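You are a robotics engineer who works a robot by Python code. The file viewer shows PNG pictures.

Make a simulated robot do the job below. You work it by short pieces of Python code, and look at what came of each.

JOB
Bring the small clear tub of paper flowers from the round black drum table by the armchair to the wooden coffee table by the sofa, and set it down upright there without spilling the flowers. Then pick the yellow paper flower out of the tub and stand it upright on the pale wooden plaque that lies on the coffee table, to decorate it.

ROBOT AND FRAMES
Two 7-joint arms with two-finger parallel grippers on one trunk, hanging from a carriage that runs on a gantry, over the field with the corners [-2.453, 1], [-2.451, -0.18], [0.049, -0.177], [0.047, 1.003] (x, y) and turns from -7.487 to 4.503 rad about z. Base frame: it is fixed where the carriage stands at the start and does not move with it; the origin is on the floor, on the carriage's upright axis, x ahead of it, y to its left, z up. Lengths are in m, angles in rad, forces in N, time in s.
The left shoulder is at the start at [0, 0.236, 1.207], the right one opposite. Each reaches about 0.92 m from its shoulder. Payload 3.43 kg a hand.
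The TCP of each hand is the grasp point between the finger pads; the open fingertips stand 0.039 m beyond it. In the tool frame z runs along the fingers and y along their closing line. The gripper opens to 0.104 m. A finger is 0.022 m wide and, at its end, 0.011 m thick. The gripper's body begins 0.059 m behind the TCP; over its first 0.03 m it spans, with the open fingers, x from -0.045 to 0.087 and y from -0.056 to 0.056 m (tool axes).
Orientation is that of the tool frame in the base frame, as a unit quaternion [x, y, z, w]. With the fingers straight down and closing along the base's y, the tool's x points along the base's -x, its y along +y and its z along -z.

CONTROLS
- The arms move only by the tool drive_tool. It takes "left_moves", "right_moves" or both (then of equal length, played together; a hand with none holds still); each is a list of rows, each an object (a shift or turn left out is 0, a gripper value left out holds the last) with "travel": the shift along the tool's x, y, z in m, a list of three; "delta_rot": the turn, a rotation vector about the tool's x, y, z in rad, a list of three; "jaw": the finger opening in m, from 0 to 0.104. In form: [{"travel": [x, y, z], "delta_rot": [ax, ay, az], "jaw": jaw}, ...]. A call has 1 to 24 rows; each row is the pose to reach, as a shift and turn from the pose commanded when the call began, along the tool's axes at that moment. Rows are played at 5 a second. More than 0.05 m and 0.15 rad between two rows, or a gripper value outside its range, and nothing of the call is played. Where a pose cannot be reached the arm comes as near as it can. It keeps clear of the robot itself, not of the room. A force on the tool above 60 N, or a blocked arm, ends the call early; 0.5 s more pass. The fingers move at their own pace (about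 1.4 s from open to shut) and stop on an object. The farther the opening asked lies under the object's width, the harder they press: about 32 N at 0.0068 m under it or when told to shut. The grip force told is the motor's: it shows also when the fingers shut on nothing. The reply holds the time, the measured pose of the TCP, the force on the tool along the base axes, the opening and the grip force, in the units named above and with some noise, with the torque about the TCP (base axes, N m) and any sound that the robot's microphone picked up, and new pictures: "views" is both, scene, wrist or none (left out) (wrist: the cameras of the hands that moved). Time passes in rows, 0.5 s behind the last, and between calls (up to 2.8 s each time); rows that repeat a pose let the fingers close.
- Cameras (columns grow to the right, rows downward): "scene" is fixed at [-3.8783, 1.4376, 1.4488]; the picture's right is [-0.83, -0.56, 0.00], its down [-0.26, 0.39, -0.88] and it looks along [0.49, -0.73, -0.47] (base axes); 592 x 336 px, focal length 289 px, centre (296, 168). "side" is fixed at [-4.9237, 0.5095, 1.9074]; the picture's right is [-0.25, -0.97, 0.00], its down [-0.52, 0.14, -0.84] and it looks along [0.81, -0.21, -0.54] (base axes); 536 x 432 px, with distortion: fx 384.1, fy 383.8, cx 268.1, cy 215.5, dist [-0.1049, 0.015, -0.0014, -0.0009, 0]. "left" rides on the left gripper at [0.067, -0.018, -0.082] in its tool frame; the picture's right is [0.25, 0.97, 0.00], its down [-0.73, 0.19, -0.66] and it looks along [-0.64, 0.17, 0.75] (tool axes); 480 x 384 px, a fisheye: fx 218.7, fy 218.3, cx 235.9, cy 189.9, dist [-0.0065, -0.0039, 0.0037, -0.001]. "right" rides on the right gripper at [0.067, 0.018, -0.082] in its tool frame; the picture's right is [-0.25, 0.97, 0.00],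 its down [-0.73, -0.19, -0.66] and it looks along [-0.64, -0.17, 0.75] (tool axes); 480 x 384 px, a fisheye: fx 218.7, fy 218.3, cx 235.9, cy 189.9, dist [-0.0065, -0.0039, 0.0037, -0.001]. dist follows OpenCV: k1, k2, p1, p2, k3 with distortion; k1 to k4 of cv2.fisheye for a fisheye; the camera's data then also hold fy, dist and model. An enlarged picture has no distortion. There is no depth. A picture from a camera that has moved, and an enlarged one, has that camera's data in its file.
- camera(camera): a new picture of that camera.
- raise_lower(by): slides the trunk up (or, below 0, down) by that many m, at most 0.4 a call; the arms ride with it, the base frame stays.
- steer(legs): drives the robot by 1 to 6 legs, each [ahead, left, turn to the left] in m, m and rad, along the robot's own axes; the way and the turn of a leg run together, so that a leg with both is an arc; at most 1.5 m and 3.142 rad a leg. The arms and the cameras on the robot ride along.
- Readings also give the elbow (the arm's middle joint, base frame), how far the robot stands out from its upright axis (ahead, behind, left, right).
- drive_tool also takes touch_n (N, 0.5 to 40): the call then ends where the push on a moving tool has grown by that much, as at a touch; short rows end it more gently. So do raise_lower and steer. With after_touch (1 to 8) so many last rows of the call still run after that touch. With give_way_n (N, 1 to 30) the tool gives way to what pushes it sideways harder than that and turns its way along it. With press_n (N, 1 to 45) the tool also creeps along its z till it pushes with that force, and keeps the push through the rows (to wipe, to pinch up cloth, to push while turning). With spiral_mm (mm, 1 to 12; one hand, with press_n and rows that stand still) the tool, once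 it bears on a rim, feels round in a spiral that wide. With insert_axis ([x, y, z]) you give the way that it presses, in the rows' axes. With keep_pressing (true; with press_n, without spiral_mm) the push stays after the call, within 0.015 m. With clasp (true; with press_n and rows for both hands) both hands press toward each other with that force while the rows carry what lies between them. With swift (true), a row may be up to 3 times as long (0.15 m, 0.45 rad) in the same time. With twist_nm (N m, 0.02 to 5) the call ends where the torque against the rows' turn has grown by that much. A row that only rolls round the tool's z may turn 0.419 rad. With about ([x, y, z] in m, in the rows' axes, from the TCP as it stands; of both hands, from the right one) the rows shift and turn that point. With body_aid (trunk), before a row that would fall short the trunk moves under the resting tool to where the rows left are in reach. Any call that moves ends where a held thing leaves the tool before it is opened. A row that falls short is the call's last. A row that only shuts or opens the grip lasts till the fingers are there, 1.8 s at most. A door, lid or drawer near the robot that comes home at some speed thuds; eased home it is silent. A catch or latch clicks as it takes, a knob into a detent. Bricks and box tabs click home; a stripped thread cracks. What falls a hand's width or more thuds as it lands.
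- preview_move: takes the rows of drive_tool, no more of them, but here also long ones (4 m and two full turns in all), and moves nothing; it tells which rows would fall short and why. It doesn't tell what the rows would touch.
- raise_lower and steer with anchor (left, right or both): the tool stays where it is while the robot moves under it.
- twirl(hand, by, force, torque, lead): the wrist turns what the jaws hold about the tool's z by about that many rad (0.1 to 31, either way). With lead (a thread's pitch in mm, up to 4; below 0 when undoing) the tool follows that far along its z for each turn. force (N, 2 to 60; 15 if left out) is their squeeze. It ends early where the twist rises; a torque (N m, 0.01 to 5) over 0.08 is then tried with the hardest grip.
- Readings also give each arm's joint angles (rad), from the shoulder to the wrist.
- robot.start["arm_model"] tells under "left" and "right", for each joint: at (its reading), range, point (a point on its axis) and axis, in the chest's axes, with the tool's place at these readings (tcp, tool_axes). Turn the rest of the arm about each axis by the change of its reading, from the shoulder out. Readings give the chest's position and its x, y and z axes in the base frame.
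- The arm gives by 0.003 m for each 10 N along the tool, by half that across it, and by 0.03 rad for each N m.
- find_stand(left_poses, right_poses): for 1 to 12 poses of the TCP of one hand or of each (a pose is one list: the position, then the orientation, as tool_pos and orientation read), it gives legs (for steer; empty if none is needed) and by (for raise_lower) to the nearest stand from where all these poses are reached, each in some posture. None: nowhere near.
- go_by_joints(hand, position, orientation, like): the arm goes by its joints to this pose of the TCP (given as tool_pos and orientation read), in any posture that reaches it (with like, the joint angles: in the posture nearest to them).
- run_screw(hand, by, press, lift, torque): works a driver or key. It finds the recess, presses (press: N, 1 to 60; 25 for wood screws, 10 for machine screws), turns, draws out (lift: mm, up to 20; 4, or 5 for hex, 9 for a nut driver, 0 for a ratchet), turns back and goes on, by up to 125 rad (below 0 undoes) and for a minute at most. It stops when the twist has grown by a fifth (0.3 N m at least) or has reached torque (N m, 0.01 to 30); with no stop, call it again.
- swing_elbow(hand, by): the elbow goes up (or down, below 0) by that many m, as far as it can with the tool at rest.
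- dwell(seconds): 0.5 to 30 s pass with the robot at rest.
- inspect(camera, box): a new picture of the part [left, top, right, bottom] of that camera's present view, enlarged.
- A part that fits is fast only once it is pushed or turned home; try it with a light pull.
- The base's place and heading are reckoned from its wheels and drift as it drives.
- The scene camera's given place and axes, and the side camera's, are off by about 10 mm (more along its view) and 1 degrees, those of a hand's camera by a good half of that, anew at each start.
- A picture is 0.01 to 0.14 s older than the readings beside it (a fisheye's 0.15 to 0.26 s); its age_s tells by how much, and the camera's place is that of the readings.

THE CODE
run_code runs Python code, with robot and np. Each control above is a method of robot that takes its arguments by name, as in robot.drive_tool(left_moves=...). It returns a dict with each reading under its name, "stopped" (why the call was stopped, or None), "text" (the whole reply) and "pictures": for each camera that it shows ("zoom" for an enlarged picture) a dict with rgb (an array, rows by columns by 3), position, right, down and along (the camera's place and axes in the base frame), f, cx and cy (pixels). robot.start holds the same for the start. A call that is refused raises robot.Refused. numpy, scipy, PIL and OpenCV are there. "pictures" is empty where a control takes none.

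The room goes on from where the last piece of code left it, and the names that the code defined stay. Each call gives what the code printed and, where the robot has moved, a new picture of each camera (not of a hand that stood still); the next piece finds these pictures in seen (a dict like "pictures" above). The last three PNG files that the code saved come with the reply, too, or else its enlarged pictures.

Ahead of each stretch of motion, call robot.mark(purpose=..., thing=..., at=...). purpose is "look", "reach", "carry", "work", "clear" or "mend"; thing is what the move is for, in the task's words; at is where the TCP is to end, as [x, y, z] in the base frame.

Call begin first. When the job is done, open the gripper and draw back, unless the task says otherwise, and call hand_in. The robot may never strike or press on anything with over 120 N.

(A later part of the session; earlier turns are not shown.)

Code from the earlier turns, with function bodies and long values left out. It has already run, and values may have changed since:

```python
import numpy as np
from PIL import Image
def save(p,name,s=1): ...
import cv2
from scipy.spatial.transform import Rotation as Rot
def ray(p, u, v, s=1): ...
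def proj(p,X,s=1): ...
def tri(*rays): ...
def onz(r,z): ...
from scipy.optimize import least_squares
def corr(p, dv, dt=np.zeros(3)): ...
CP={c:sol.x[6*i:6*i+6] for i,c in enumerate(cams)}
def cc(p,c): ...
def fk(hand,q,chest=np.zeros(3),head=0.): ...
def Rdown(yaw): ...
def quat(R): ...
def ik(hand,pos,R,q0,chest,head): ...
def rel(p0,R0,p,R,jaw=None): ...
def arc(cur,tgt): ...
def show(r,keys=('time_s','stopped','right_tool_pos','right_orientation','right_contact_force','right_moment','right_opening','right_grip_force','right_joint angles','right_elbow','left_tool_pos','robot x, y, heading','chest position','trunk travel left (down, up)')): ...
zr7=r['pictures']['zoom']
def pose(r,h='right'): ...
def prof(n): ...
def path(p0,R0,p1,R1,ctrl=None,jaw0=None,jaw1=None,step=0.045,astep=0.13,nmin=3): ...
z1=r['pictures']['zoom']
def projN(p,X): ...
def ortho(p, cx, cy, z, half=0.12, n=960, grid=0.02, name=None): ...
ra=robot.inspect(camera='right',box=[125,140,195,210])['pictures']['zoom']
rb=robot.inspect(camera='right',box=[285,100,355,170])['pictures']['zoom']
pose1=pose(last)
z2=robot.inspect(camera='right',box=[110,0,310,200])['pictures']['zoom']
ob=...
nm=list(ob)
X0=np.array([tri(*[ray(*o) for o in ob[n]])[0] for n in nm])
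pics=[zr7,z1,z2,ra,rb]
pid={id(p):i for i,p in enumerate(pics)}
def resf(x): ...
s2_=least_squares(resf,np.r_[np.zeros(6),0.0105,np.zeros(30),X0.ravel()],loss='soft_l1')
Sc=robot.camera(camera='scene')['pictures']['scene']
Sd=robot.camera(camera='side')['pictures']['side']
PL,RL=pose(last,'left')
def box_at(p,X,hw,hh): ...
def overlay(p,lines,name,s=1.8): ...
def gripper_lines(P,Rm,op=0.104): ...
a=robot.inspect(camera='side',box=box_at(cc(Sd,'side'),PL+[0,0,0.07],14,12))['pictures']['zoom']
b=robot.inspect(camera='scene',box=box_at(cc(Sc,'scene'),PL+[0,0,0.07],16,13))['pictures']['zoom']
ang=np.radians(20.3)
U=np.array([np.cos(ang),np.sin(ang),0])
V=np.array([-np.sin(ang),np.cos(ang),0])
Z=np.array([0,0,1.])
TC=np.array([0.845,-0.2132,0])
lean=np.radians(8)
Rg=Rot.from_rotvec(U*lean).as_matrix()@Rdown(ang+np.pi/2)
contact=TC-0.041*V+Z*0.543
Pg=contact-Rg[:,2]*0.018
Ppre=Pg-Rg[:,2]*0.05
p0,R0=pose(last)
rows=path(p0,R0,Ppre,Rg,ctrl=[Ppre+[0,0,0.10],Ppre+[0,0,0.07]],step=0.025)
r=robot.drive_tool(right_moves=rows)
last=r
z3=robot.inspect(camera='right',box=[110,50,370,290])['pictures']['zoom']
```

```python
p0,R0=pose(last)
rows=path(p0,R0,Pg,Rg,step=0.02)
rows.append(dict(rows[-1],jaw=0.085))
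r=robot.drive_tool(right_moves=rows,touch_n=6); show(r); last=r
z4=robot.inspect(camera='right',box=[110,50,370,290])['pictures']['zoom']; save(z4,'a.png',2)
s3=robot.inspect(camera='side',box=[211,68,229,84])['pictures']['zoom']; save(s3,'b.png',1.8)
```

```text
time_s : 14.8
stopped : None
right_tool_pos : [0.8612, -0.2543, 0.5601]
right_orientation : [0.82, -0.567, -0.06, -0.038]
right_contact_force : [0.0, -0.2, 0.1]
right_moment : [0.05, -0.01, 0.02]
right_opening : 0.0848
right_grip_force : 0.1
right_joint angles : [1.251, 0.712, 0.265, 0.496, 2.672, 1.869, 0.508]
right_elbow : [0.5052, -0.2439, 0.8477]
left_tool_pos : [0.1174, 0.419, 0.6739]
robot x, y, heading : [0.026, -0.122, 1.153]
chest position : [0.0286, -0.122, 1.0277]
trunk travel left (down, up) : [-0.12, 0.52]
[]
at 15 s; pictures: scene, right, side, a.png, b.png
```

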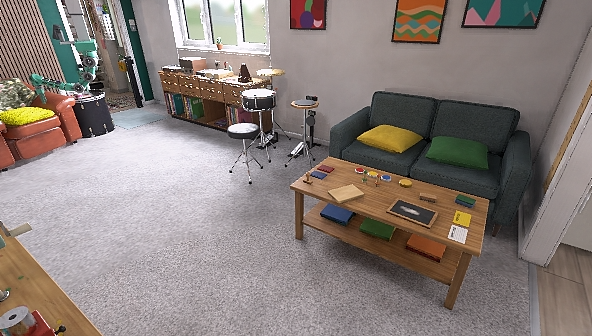

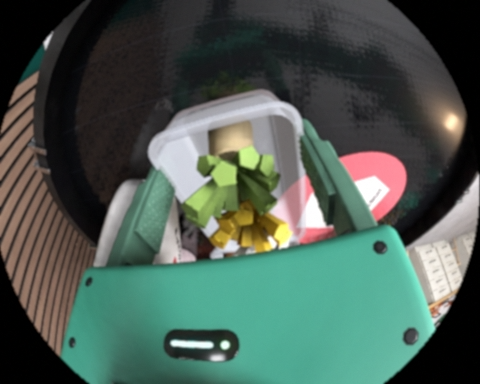

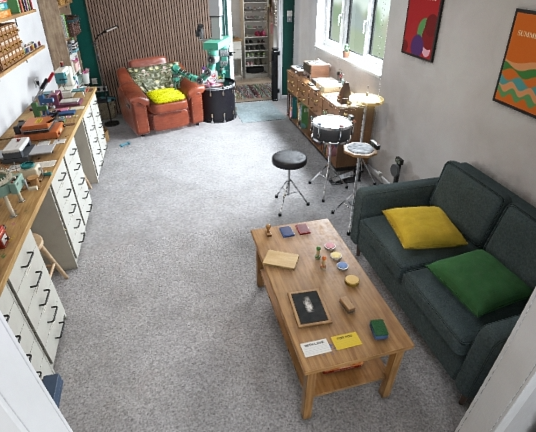

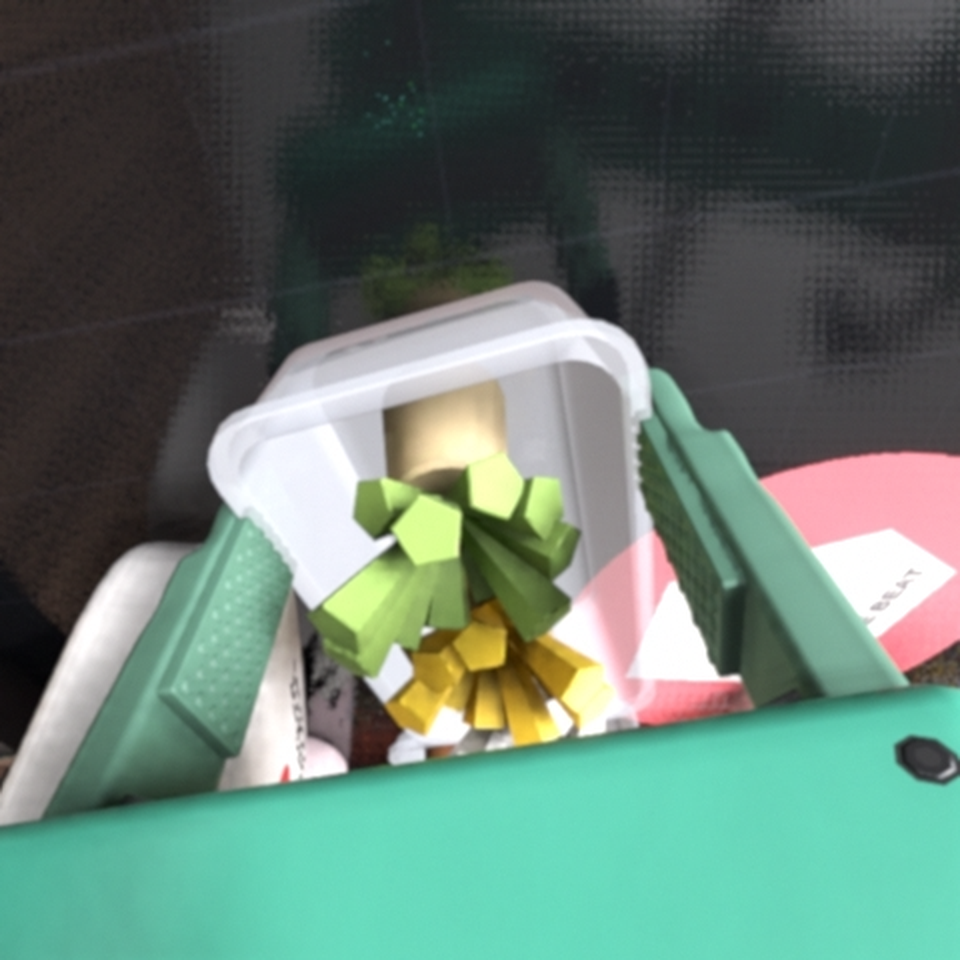

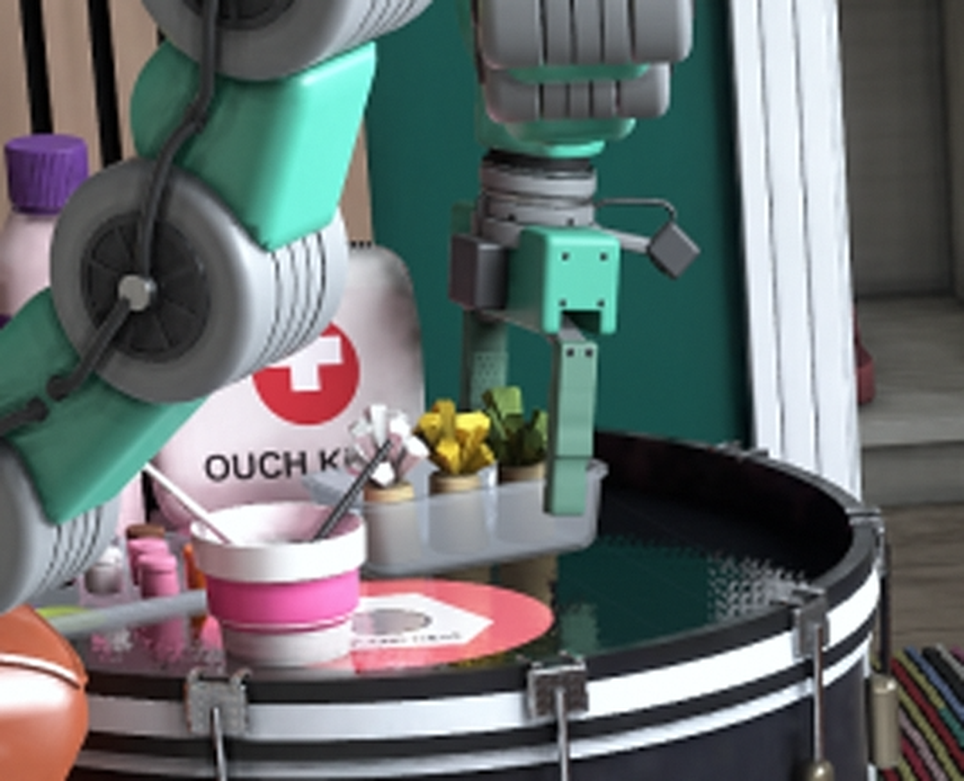

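```python
r=robot.drive_tool(right_moves=[{'jaw':0.076}]); show(r); last=r
z4=robot.inspect(camera='right',box=[110,50,370,290])['pictures']['zoom']; save(z4,'a.png',2)
```

```text
time_s : 15.8
stopped : None
right_tool_pos : [0.8611, -0.2542, 0.5598]
right_orientation : [0.82, -0.567, -0.06, -0.038]
right_contact_force : [-0.6, 0.7, -0.2]
right_moment : [0.0, -0.02, 0.03]
right_opening : 0.0848
right_grip_force : 27.1
right_joint angles : [1.251, 0.712, 0.265, 0.496, 2.672, 1.869, 0.508]
right_elbow : [0.5027, -0.2457, 0.8449]
left_tool_pos : [0.1173, 0.419, 0.6739]
robot x, y, heading : [0.026, -0.122, 1.153]
chest position : [0.0285, -0.122, 1.0277]
trunk travel left (down, up) : [-0.12, 0.52]
[]
at 16 s; pictures: scene, side, a.png
```

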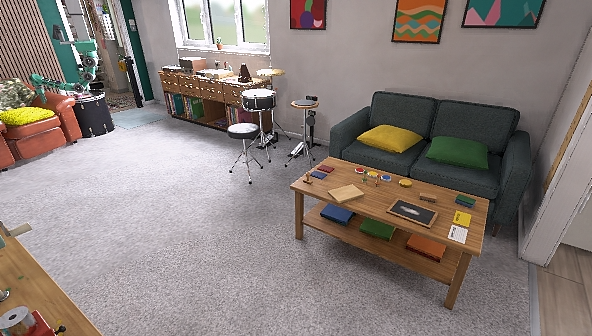

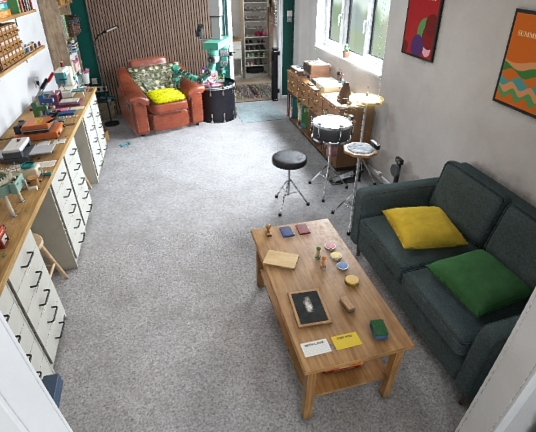

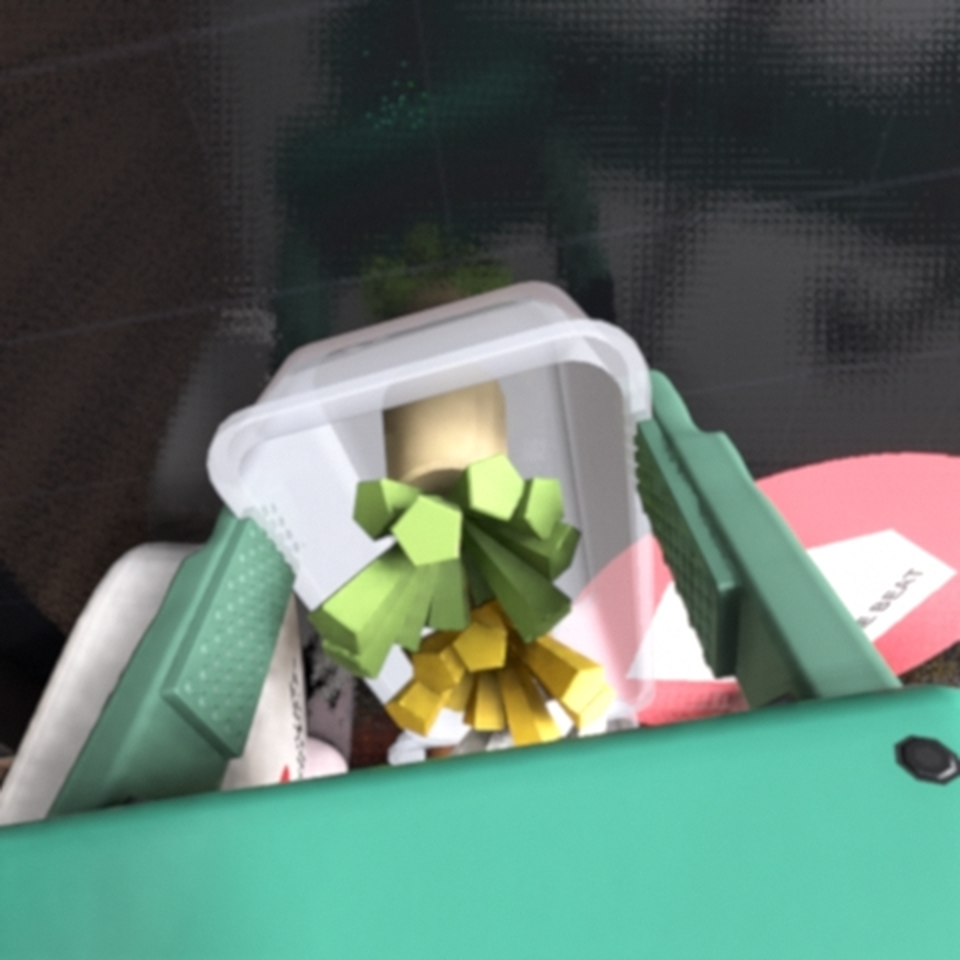

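```python
pose_g=pose(last)
zs8=robot.inspect(camera='side',box=[245,213,365,303])['pictures']['zoom']
ortho(cc(zs8,'side'),-3.22,-0.15,0.46,half=0.36,grid=0.05,name='a.png')
zc8=robot.inspect(camera='scene',box=[285,150,420,226])['pictures']['zoom']
ortho(cc(zc8,'scene'),-3.22,-0.15,0.46,half=0.36,grid=0.05,name='b.png')
S2=cc(Sd,'side');C2=cc(Sc,'scene')
for n,a,b in [('stool',(289,157),(243,129)),('snare',(332,121),(258,93)),('pad',(360,148),(304,103)),('sofa arm front top',(363,190),(335,129))]:
    print(n,tri(ray(S2,*a),ray(C2,*b)))
for n,a in [('sofa leg',(358,255)),('drawer1',(78,267)),('drawer2',(97,184)),('drawer3',(62,345)),('stool leg',(67,278)),('armchair fl',(143,135)),('armchair fr',(198,127))]:
    print(n,onz(ray(S2,*a),0))
```

```text
stool (array([-1.9765, -0.4286,  0.5007]), array([0.0028, 0.0028]))
snare (array([-1.779 , -0.8949,  0.724 ]), array([0.0027, 0.0027]))
pad (array([-2.3659, -0.8949,  0.7017]), array([0.0017, 0.0017]))
sofa arm front top (array([-2.7988, -0.726 ,  0.5759]), array([0.003, 0.003]))
sofa leg [-2.8219 -0.7574  0.    ]
drawer1 [-2.4379  1.3891  0.    ]
drawer2 [-1.0488  1.4032  0.    ]
drawer3 [-3.1987  1.3801  0.    ]
stool leg [-2.5524  1.4531  0.    ]
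armchair fl [0.2882 0.9516 0.    ]
armchair fr [0.394  0.1875 0.    ]
at 16 s; pictures: a.png, b.png
```

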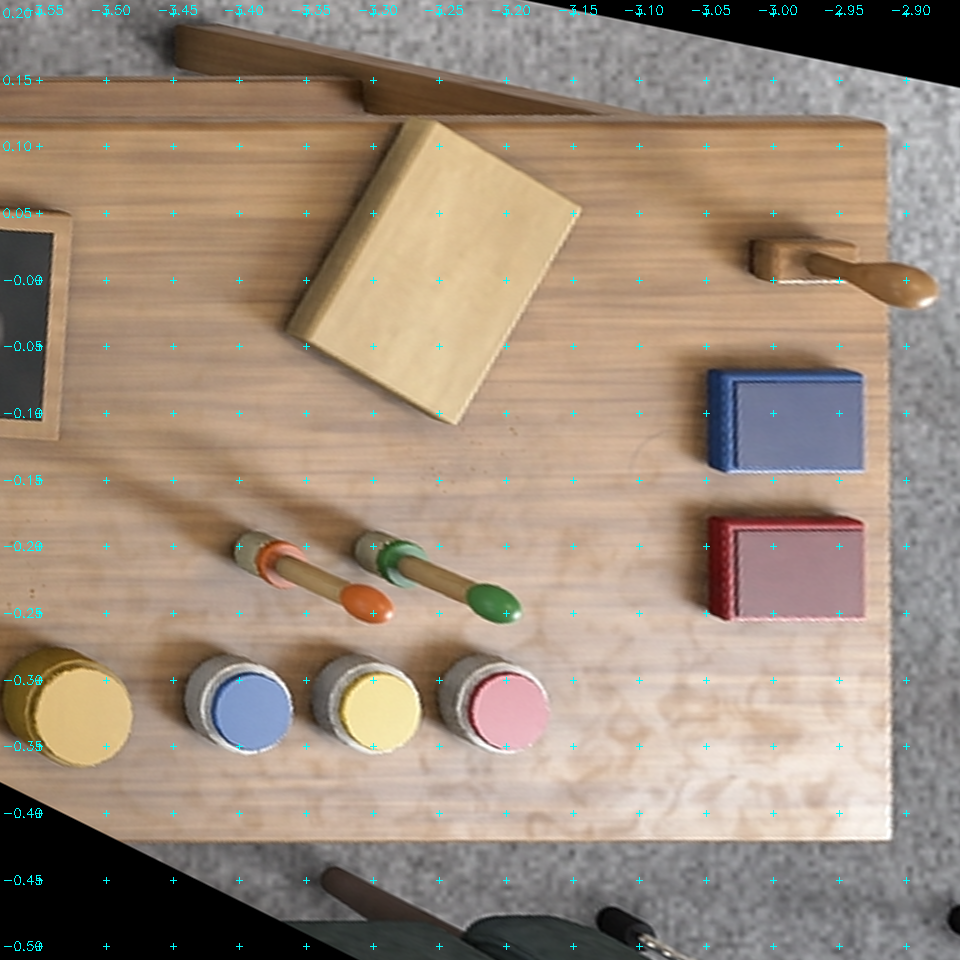

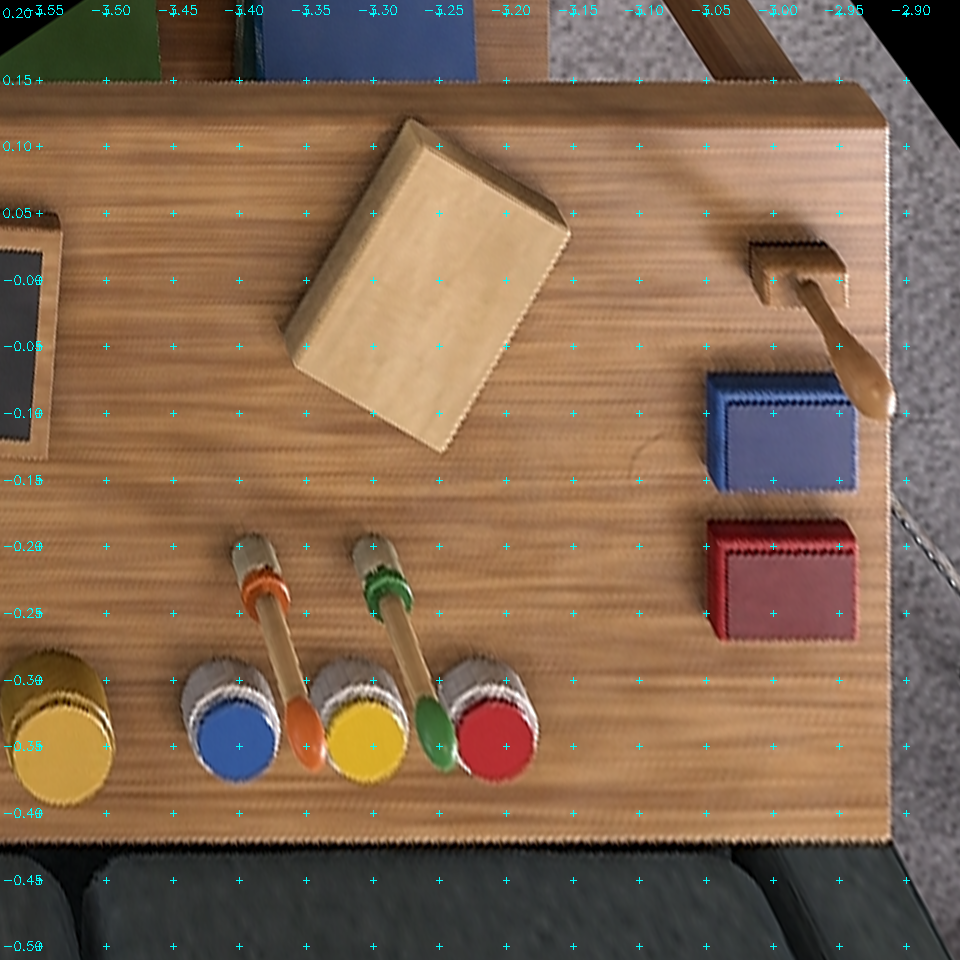

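```python
robot.mark(purpose='carry',thing='small clear tub of paper flowers',at=[-3.14,-0.117,0.52])
p0,R0=pose(last)
rows=path(p0,R0,p0+[0,0,0.035]-0.004*U,R0,step=0.012)
r=robot.drive_tool(right_moves=rows); show(r); last=r
z5=robot.inspect(camera='right',box=[110,50,370,290])['pictures']['zoom']; save(z5,'a.png',2)
s3=robot.inspect(camera='side',box=[211,68,229,84])['pictures']['zoom']; save(s3,'b.png',1.8)
```

```text
time_s : 16.9
stopped : None
right_tool_pos : [0.8556, -0.2548, 0.5967]
right_orientation : [0.82, -0.568, -0.058, -0.038]
right_contact_force : [0.2, -1.2, -0.3]
right_moment : [-0.01, -0.01, -0.04]
right_opening : 0.0848
right_grip_force : 27.6
right_joint angles : [1.255, 0.607, 0.401, 0.576, 2.59, 2.025, 0.44]
right_elbow : [0.492, -0.2422, 0.8412]
left_tool_pos : [0.1175, 0.419, 0.6739]
robot x, y, heading : [0.026, -0.122, 1.153]
chest position : [0.0287, -0.122, 1.0277]
trunk travel left (down, up) : [-0.12, 0.52]
[]
at 17 s; pictures: scene, right, side, a.png, b.png
```

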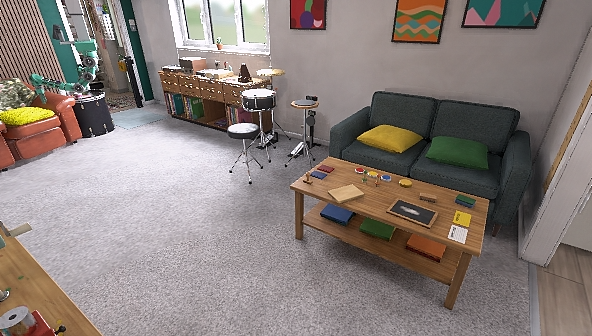

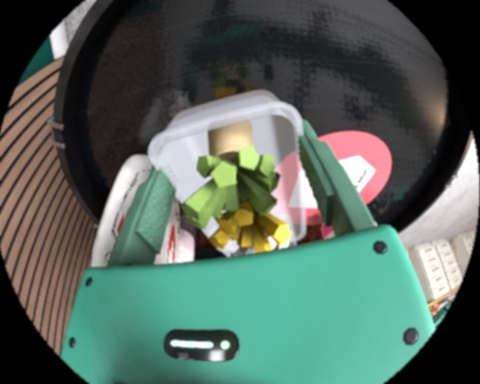

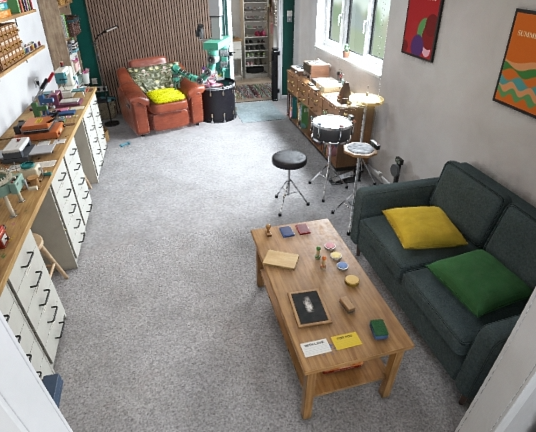

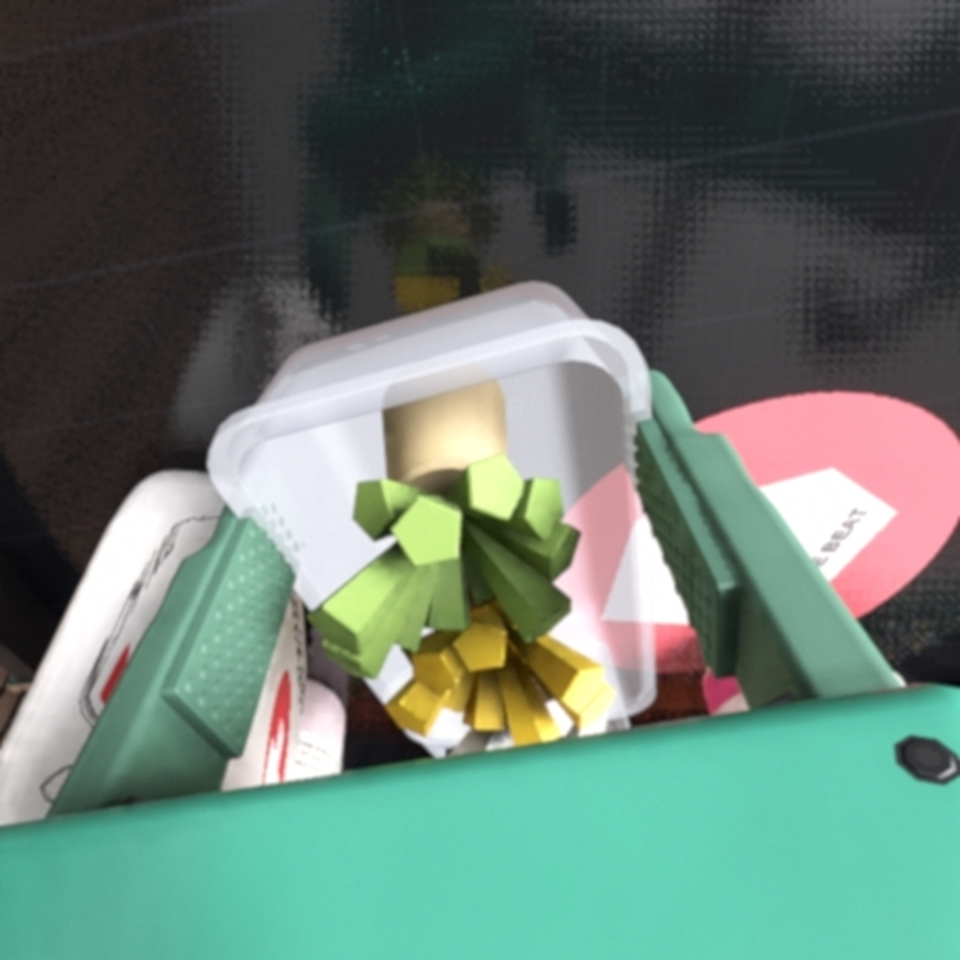

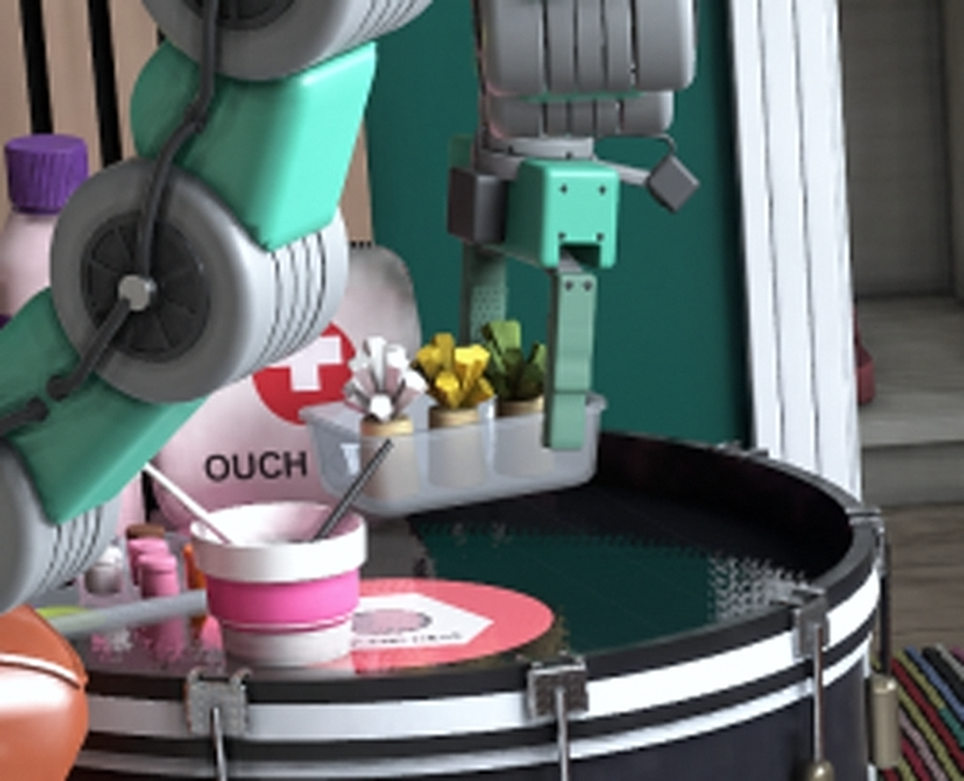

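```python
p0,R0=pose(last)
Pc=np.array([0.745,-0.235,0.775])
rows=path(p0,R0,Pc,R0,ctrl=[p0+[-0.005,0,0.12],[0.82,-0.25,0.775]],step=0.025)
print(len(rows),robot.preview_move(right_moves=rows)['text'])
r=robot.drive_tool(right_moves=rows); show(r); last=r
cur=np.array(last['robot x, y, heading']); tgt=np.array([-2.435,-0.03,4.42]); mid=(cur+tgt)/2
legs=[arc(cur,mid),arc(mid,tgt)]; print(legs)
def Rz2(a): return np.array([[np.cos(a),-np.sin(a)],[np.sin(a),np.cos(a)]])
offR=Rz2(-cur[2])@(np.array(last['right_tool_pos'][:2])-cur[:2]); offL=Rz2(-cur[2])@(np.array(last['left_tool_pos'][:2])-cur[:2])
s=cur.copy()
for L in legs:
    for i in range(100):
        s[:2]+=Rz2(s[2]+L[2]/200)@np.array(L[:2])/100; s[2]+=L[2]/100
        if i%12==3 or i==99: print(np.round(s,2),np.round(s[:2]+Rz2(s[2])@offR,2),np.round(s[:2]+Rz2(s[2])@offL,2))
a=robot.inspect(camera='side',box=[150,50,240,125])['pictures']['zoom']; save(a,'a.png',1.8)
```

```text
12 every row is in reach
time_s : 20.0
stopped : None
right_tool_pos : [0.7443, -0.2346, 0.7736]
right_orientation : [0.82, -0.568, -0.058, -0.038]
right_contact_force : [-0.8, 0.2, -0.3]
right_moment : [-0.03, 0.0, -0.02]
right_opening : 0.0848
right_grip_force : 26.8
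right_joint angles : [1.237, -0.091, 1.457, 0.592, 2.121, 2.712, 0.023]
right_elbow : [0.3939, -0.2319, 0.8784]
left_tool_pos : [0.1184, 0.4204, 0.674]
robot x, y, heading : [0.026, -0.122, 1.153]
chest position : [0.0275, -0.1241, 1.0349]
trunk travel left (down, up) : [-0.12, 0.52]
[]
[[0.5830792610139695, 1.2504595009694062, 1.6335000000000002], [1.2114648009473168, -0.6602904090284297, 1.6334999999999997]]
[-0.01 -0.08  1.22] [ 0.71 -0.15] [0.05 0.47]
[-0.14  0.02  1.41] [0.58 0.1 ] [-0.19  0.57]
[-0.28  0.1   1.61] [0.41 0.32] [-0.44  0.63]
[-0.44  0.15  1.81] [0.2 0.5] [-0.7   0.64]
[-0.61  0.17  2.  ] [-0.05  0.63] [-0.95  0.6 ]
[-0.77  0.15  2.2 ] [-0.31  0.72] [-1.19  0.5 ]
[-0.93  0.11  2.39] [-0.59  0.75] [-1.41  0.37]
[-1.08  0.03  2.59] [-0.87  0.73] [-1.6   0.19]
[-1.2  -0.08  2.79] [-1.14  0.65] [-1.75 -0.02]
[-1.24 -0.04  2.85] [-1.22  0.69] [-1.79 -0.01]
[-1.37  0.07  3.05] [-1.49  0.79] [-1.91 -0.02]
[-1.51  0.15  3.24] [-1.77  0.83] [-2.03 -0.04]
[-1.67  0.2   3.44] [-2.06  0.81] [-2.14 -0.09]
[-1.84  0.21  3.64] [-2.34  0.74] [-2.24 -0.16]
[-2.    0.2   3.83] [-2.59  0.62] [-2.33 -0.25]
[-2.16  0.15  4.03] [-2.82  0.45] [-2.39 -0.35]
[-2.31  0.07  4.22] [-3.02  0.24] [-2.44 -0.46]
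[-2.44 -0.03  4.42] [-3.16 -0.01] [-2.46 -0.58]
at 20 s; pictures: scene, right, side, a.png
```

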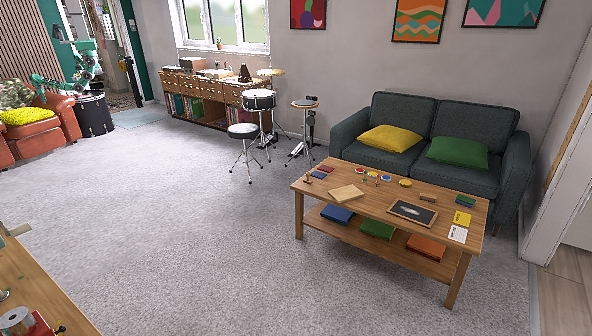

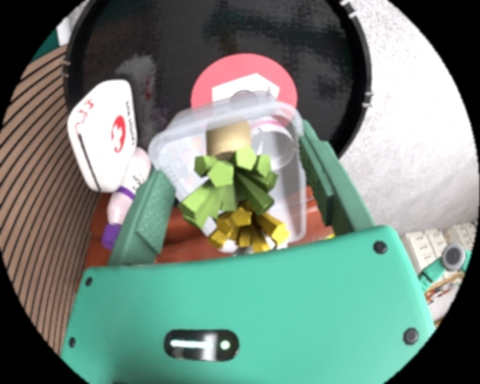

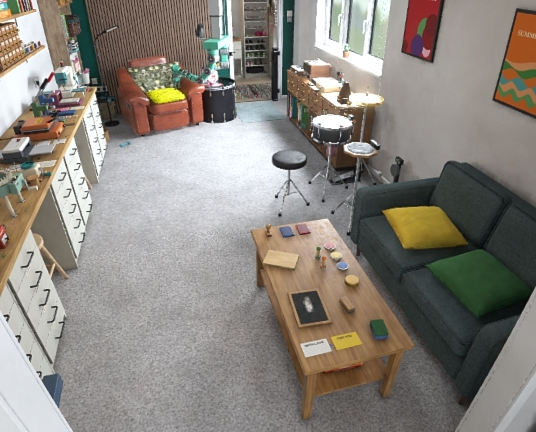

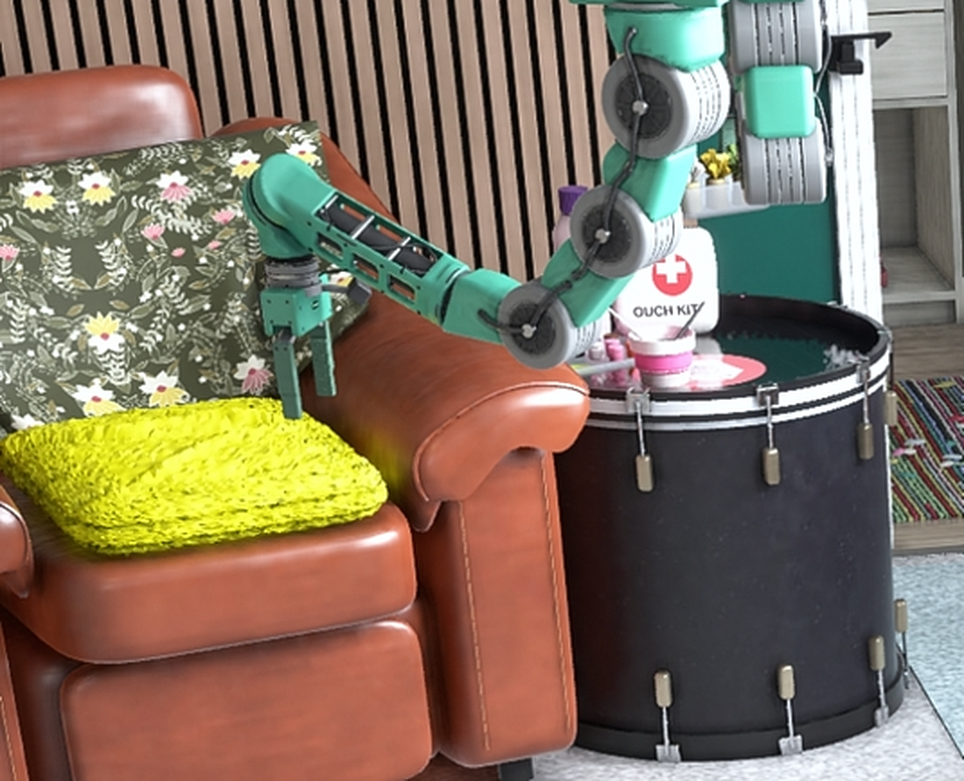

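```python
r=robot.steer(legs=legs); show(r); last=r
z6=robot.inspect(camera='right',box=[110,50,370,290])['pictures']['zoom']; save(z6,'a.png',2)
w6=robot.camera(camera='right')['pictures']['right']
ortho(cc(w6,'right'),-3.22,-0.15,0.46,half=0.36,grid=0.05,name='b.png')
Sd=robot.camera(camera='side')['pictures']['side']; Sc=robot.camera(camera='scene')['pictures']['scene']
P,Rm=pose(last)
a=robot.inspect(camera='scene',box=box_at(cc(Sc,'scene'),P+[0,-0.03,0.02],40,24))['pictures']['zoom']
overlay(cc(a,'scene'),gripper_lines(P,Rm,0.085),'c.png')
```

```text
time_s : 33.6
stopped : None
right_tool_pos : [-3.1507, 0.0676, 0.7737]
right_orientation : [0.539, 0.84, -0.037, 0.059]
right_contact_force : [0.1, -0.2, -0.4]
right_moment : [0.04, 0.02, -0.02]
right_opening : 0.0848
right_grip_force : 27.1
right_joint angles : [1.237, -0.091, 1.457, 0.592, 2.121, 2.712, 0.023]
right_elbow : [-2.8019, 0.0907, 0.8763]
left_tool_pos : [-2.4796, -0.5431, 0.6737]
robot x, y, heading : [-2.4242, 0.0045, -1.921]
chest position : [-2.4272, 0.0051, 1.0359]
trunk travel left (down, up) : [-0.129, 0.511]
[]
at 34 s; pictures: scene, right, left, side, a.png, b.png, c.png
```

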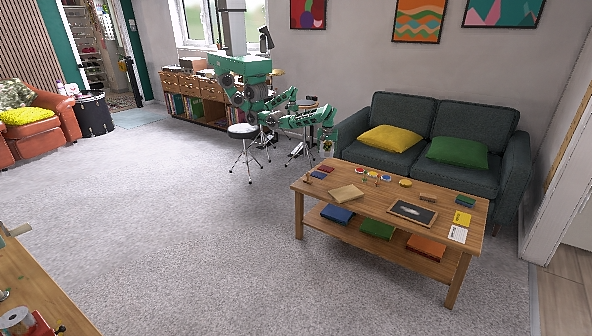

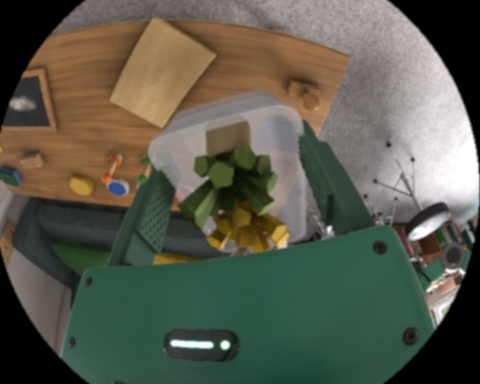

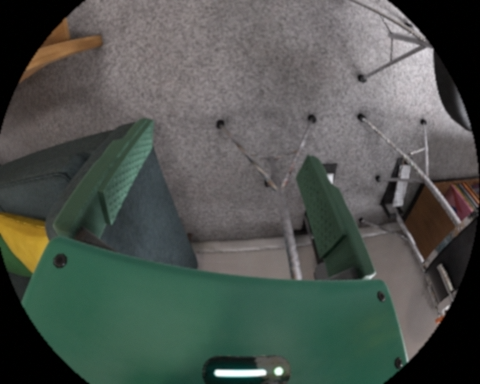

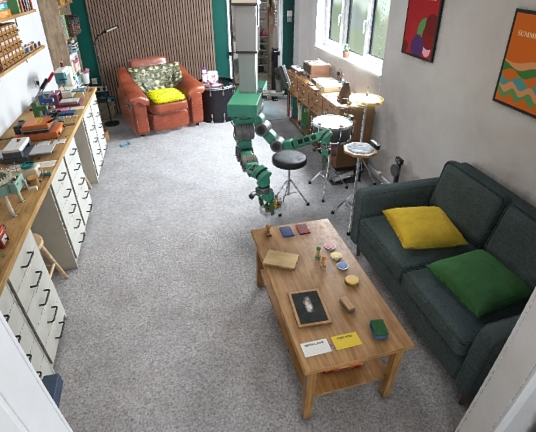

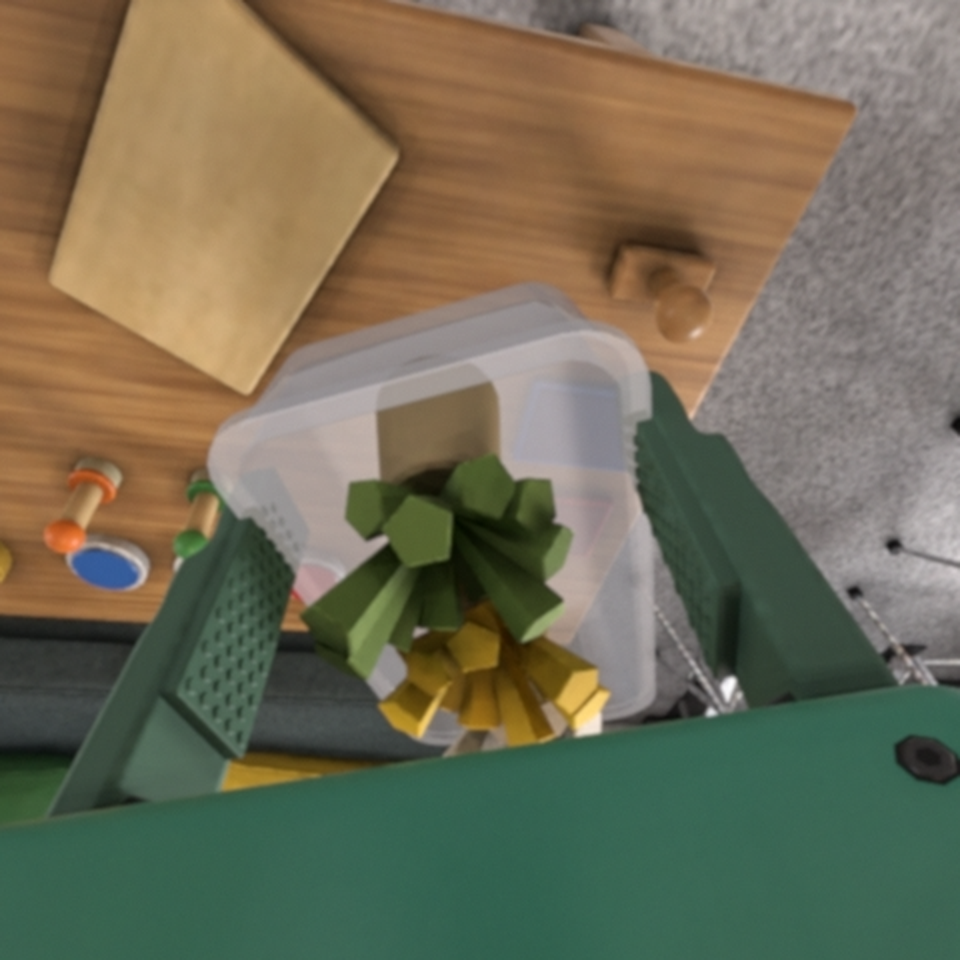

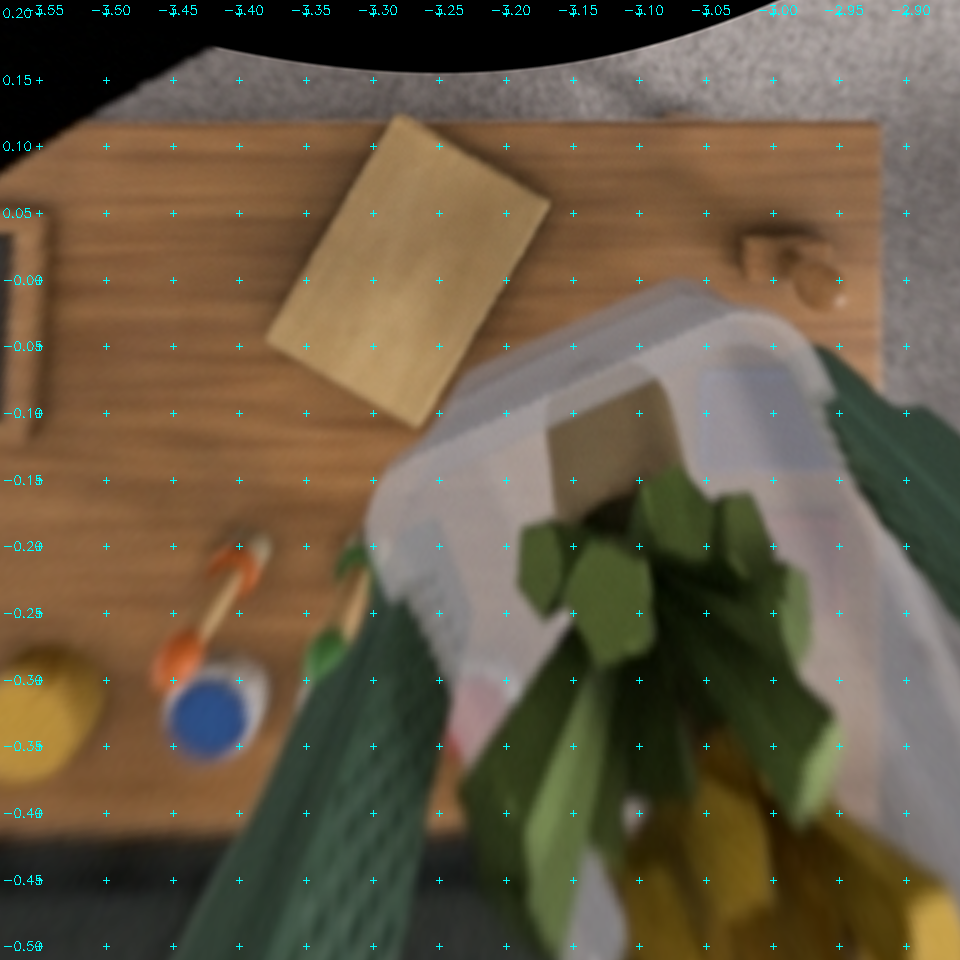

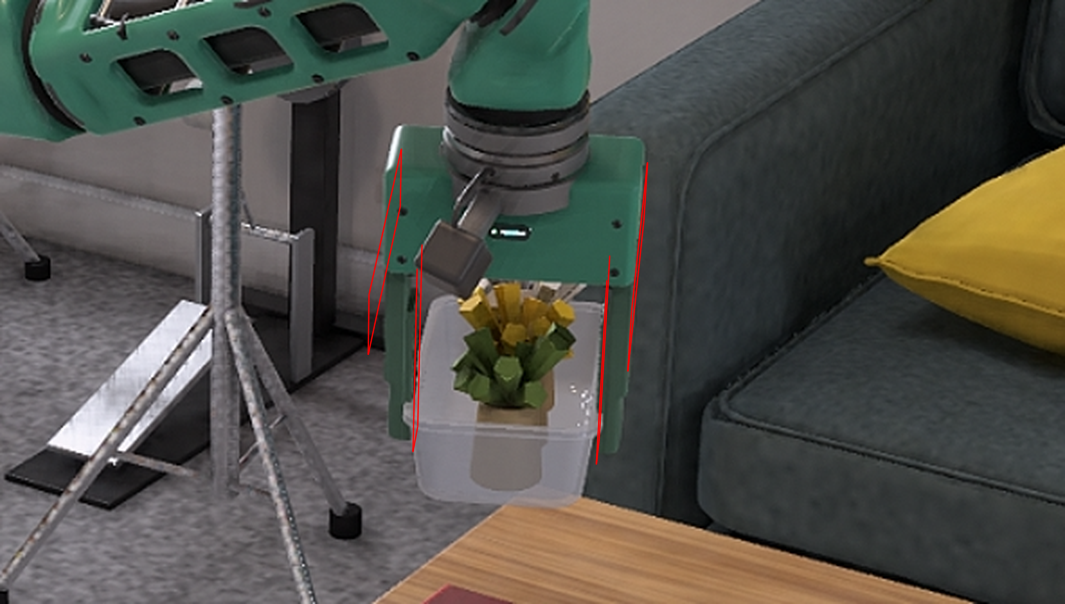

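```python
pose6=pose(last)
Rp=Rot.from_euler('z',np.pi-ang).as_matrix()@pose_g[1]
Pp=np.array([-3.145,-0.117,0.537])
p0,R0=pose(last)
rows=path(p0,R0,Pp,Rp,ctrl=[[-3.147,-0.09,0.73],Pp+[0,0,0.12]],step=0.028,astep=0.06)
print(len(rows),robot.preview_move(right_moves=rows)['text'])
robot.mark(purpose='carry',thing='small clear tub of paper flowers',at=[-3.145,-0.117,0.519])
r=robot.drive_tool(right_moves=rows); show(r); last=r
z7=robot.inspect(camera='right',box=[60,0,420,290])['pictures']['zoom']; save(z7,'a.png',2)
w7=robot.camera(camera='right')['pictures']['right']
P,Rm=pose(last)
a=robot.inspect(camera='scene',box=box_at(cc(Sc,'scene'),P+[0,-0.03,-0.02],35,20))['pictures']['zoom']; save(a,'b.png',1.8)
b=robot.inspect(camera='side',box=box_at(cc(Sd,'side'),P+[0,-0.03,-0.02],35,28))['pictures']['zoom']; save(b,'c.png',1.8)
```

```text
14 every row is in reach
time_s : 36.8
stopped : None
right_tool_pos : [-3.1428, -0.1176, 0.5372]
right_orientation : [0.704, 0.707, -0.051, 0.052]
right_contact_force : [-0.3, 0.6, -0.2]
right_moment : [0.01, 0.03, -0.01]
right_opening : 0.0848
right_grip_force : 26.8
right_joint angles : [0.885, 0.077, 0.648, 0.867, 2.681, 1.876, 1.302]
right_elbow : [-2.7898, 0.0342, 0.78]
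left_tool_pos : [-2.4794, -0.5428, 0.6735]
robot x, y, heading : [-2.4243, 0.0044, -1.921]
chest position : [-2.4264, 0.0059, 1.0378]
trunk travel left (down, up) : [-0.129, 0.511]
[]
at 37 s; pictures: scene, right, side, a.png, b.png, c.png
```

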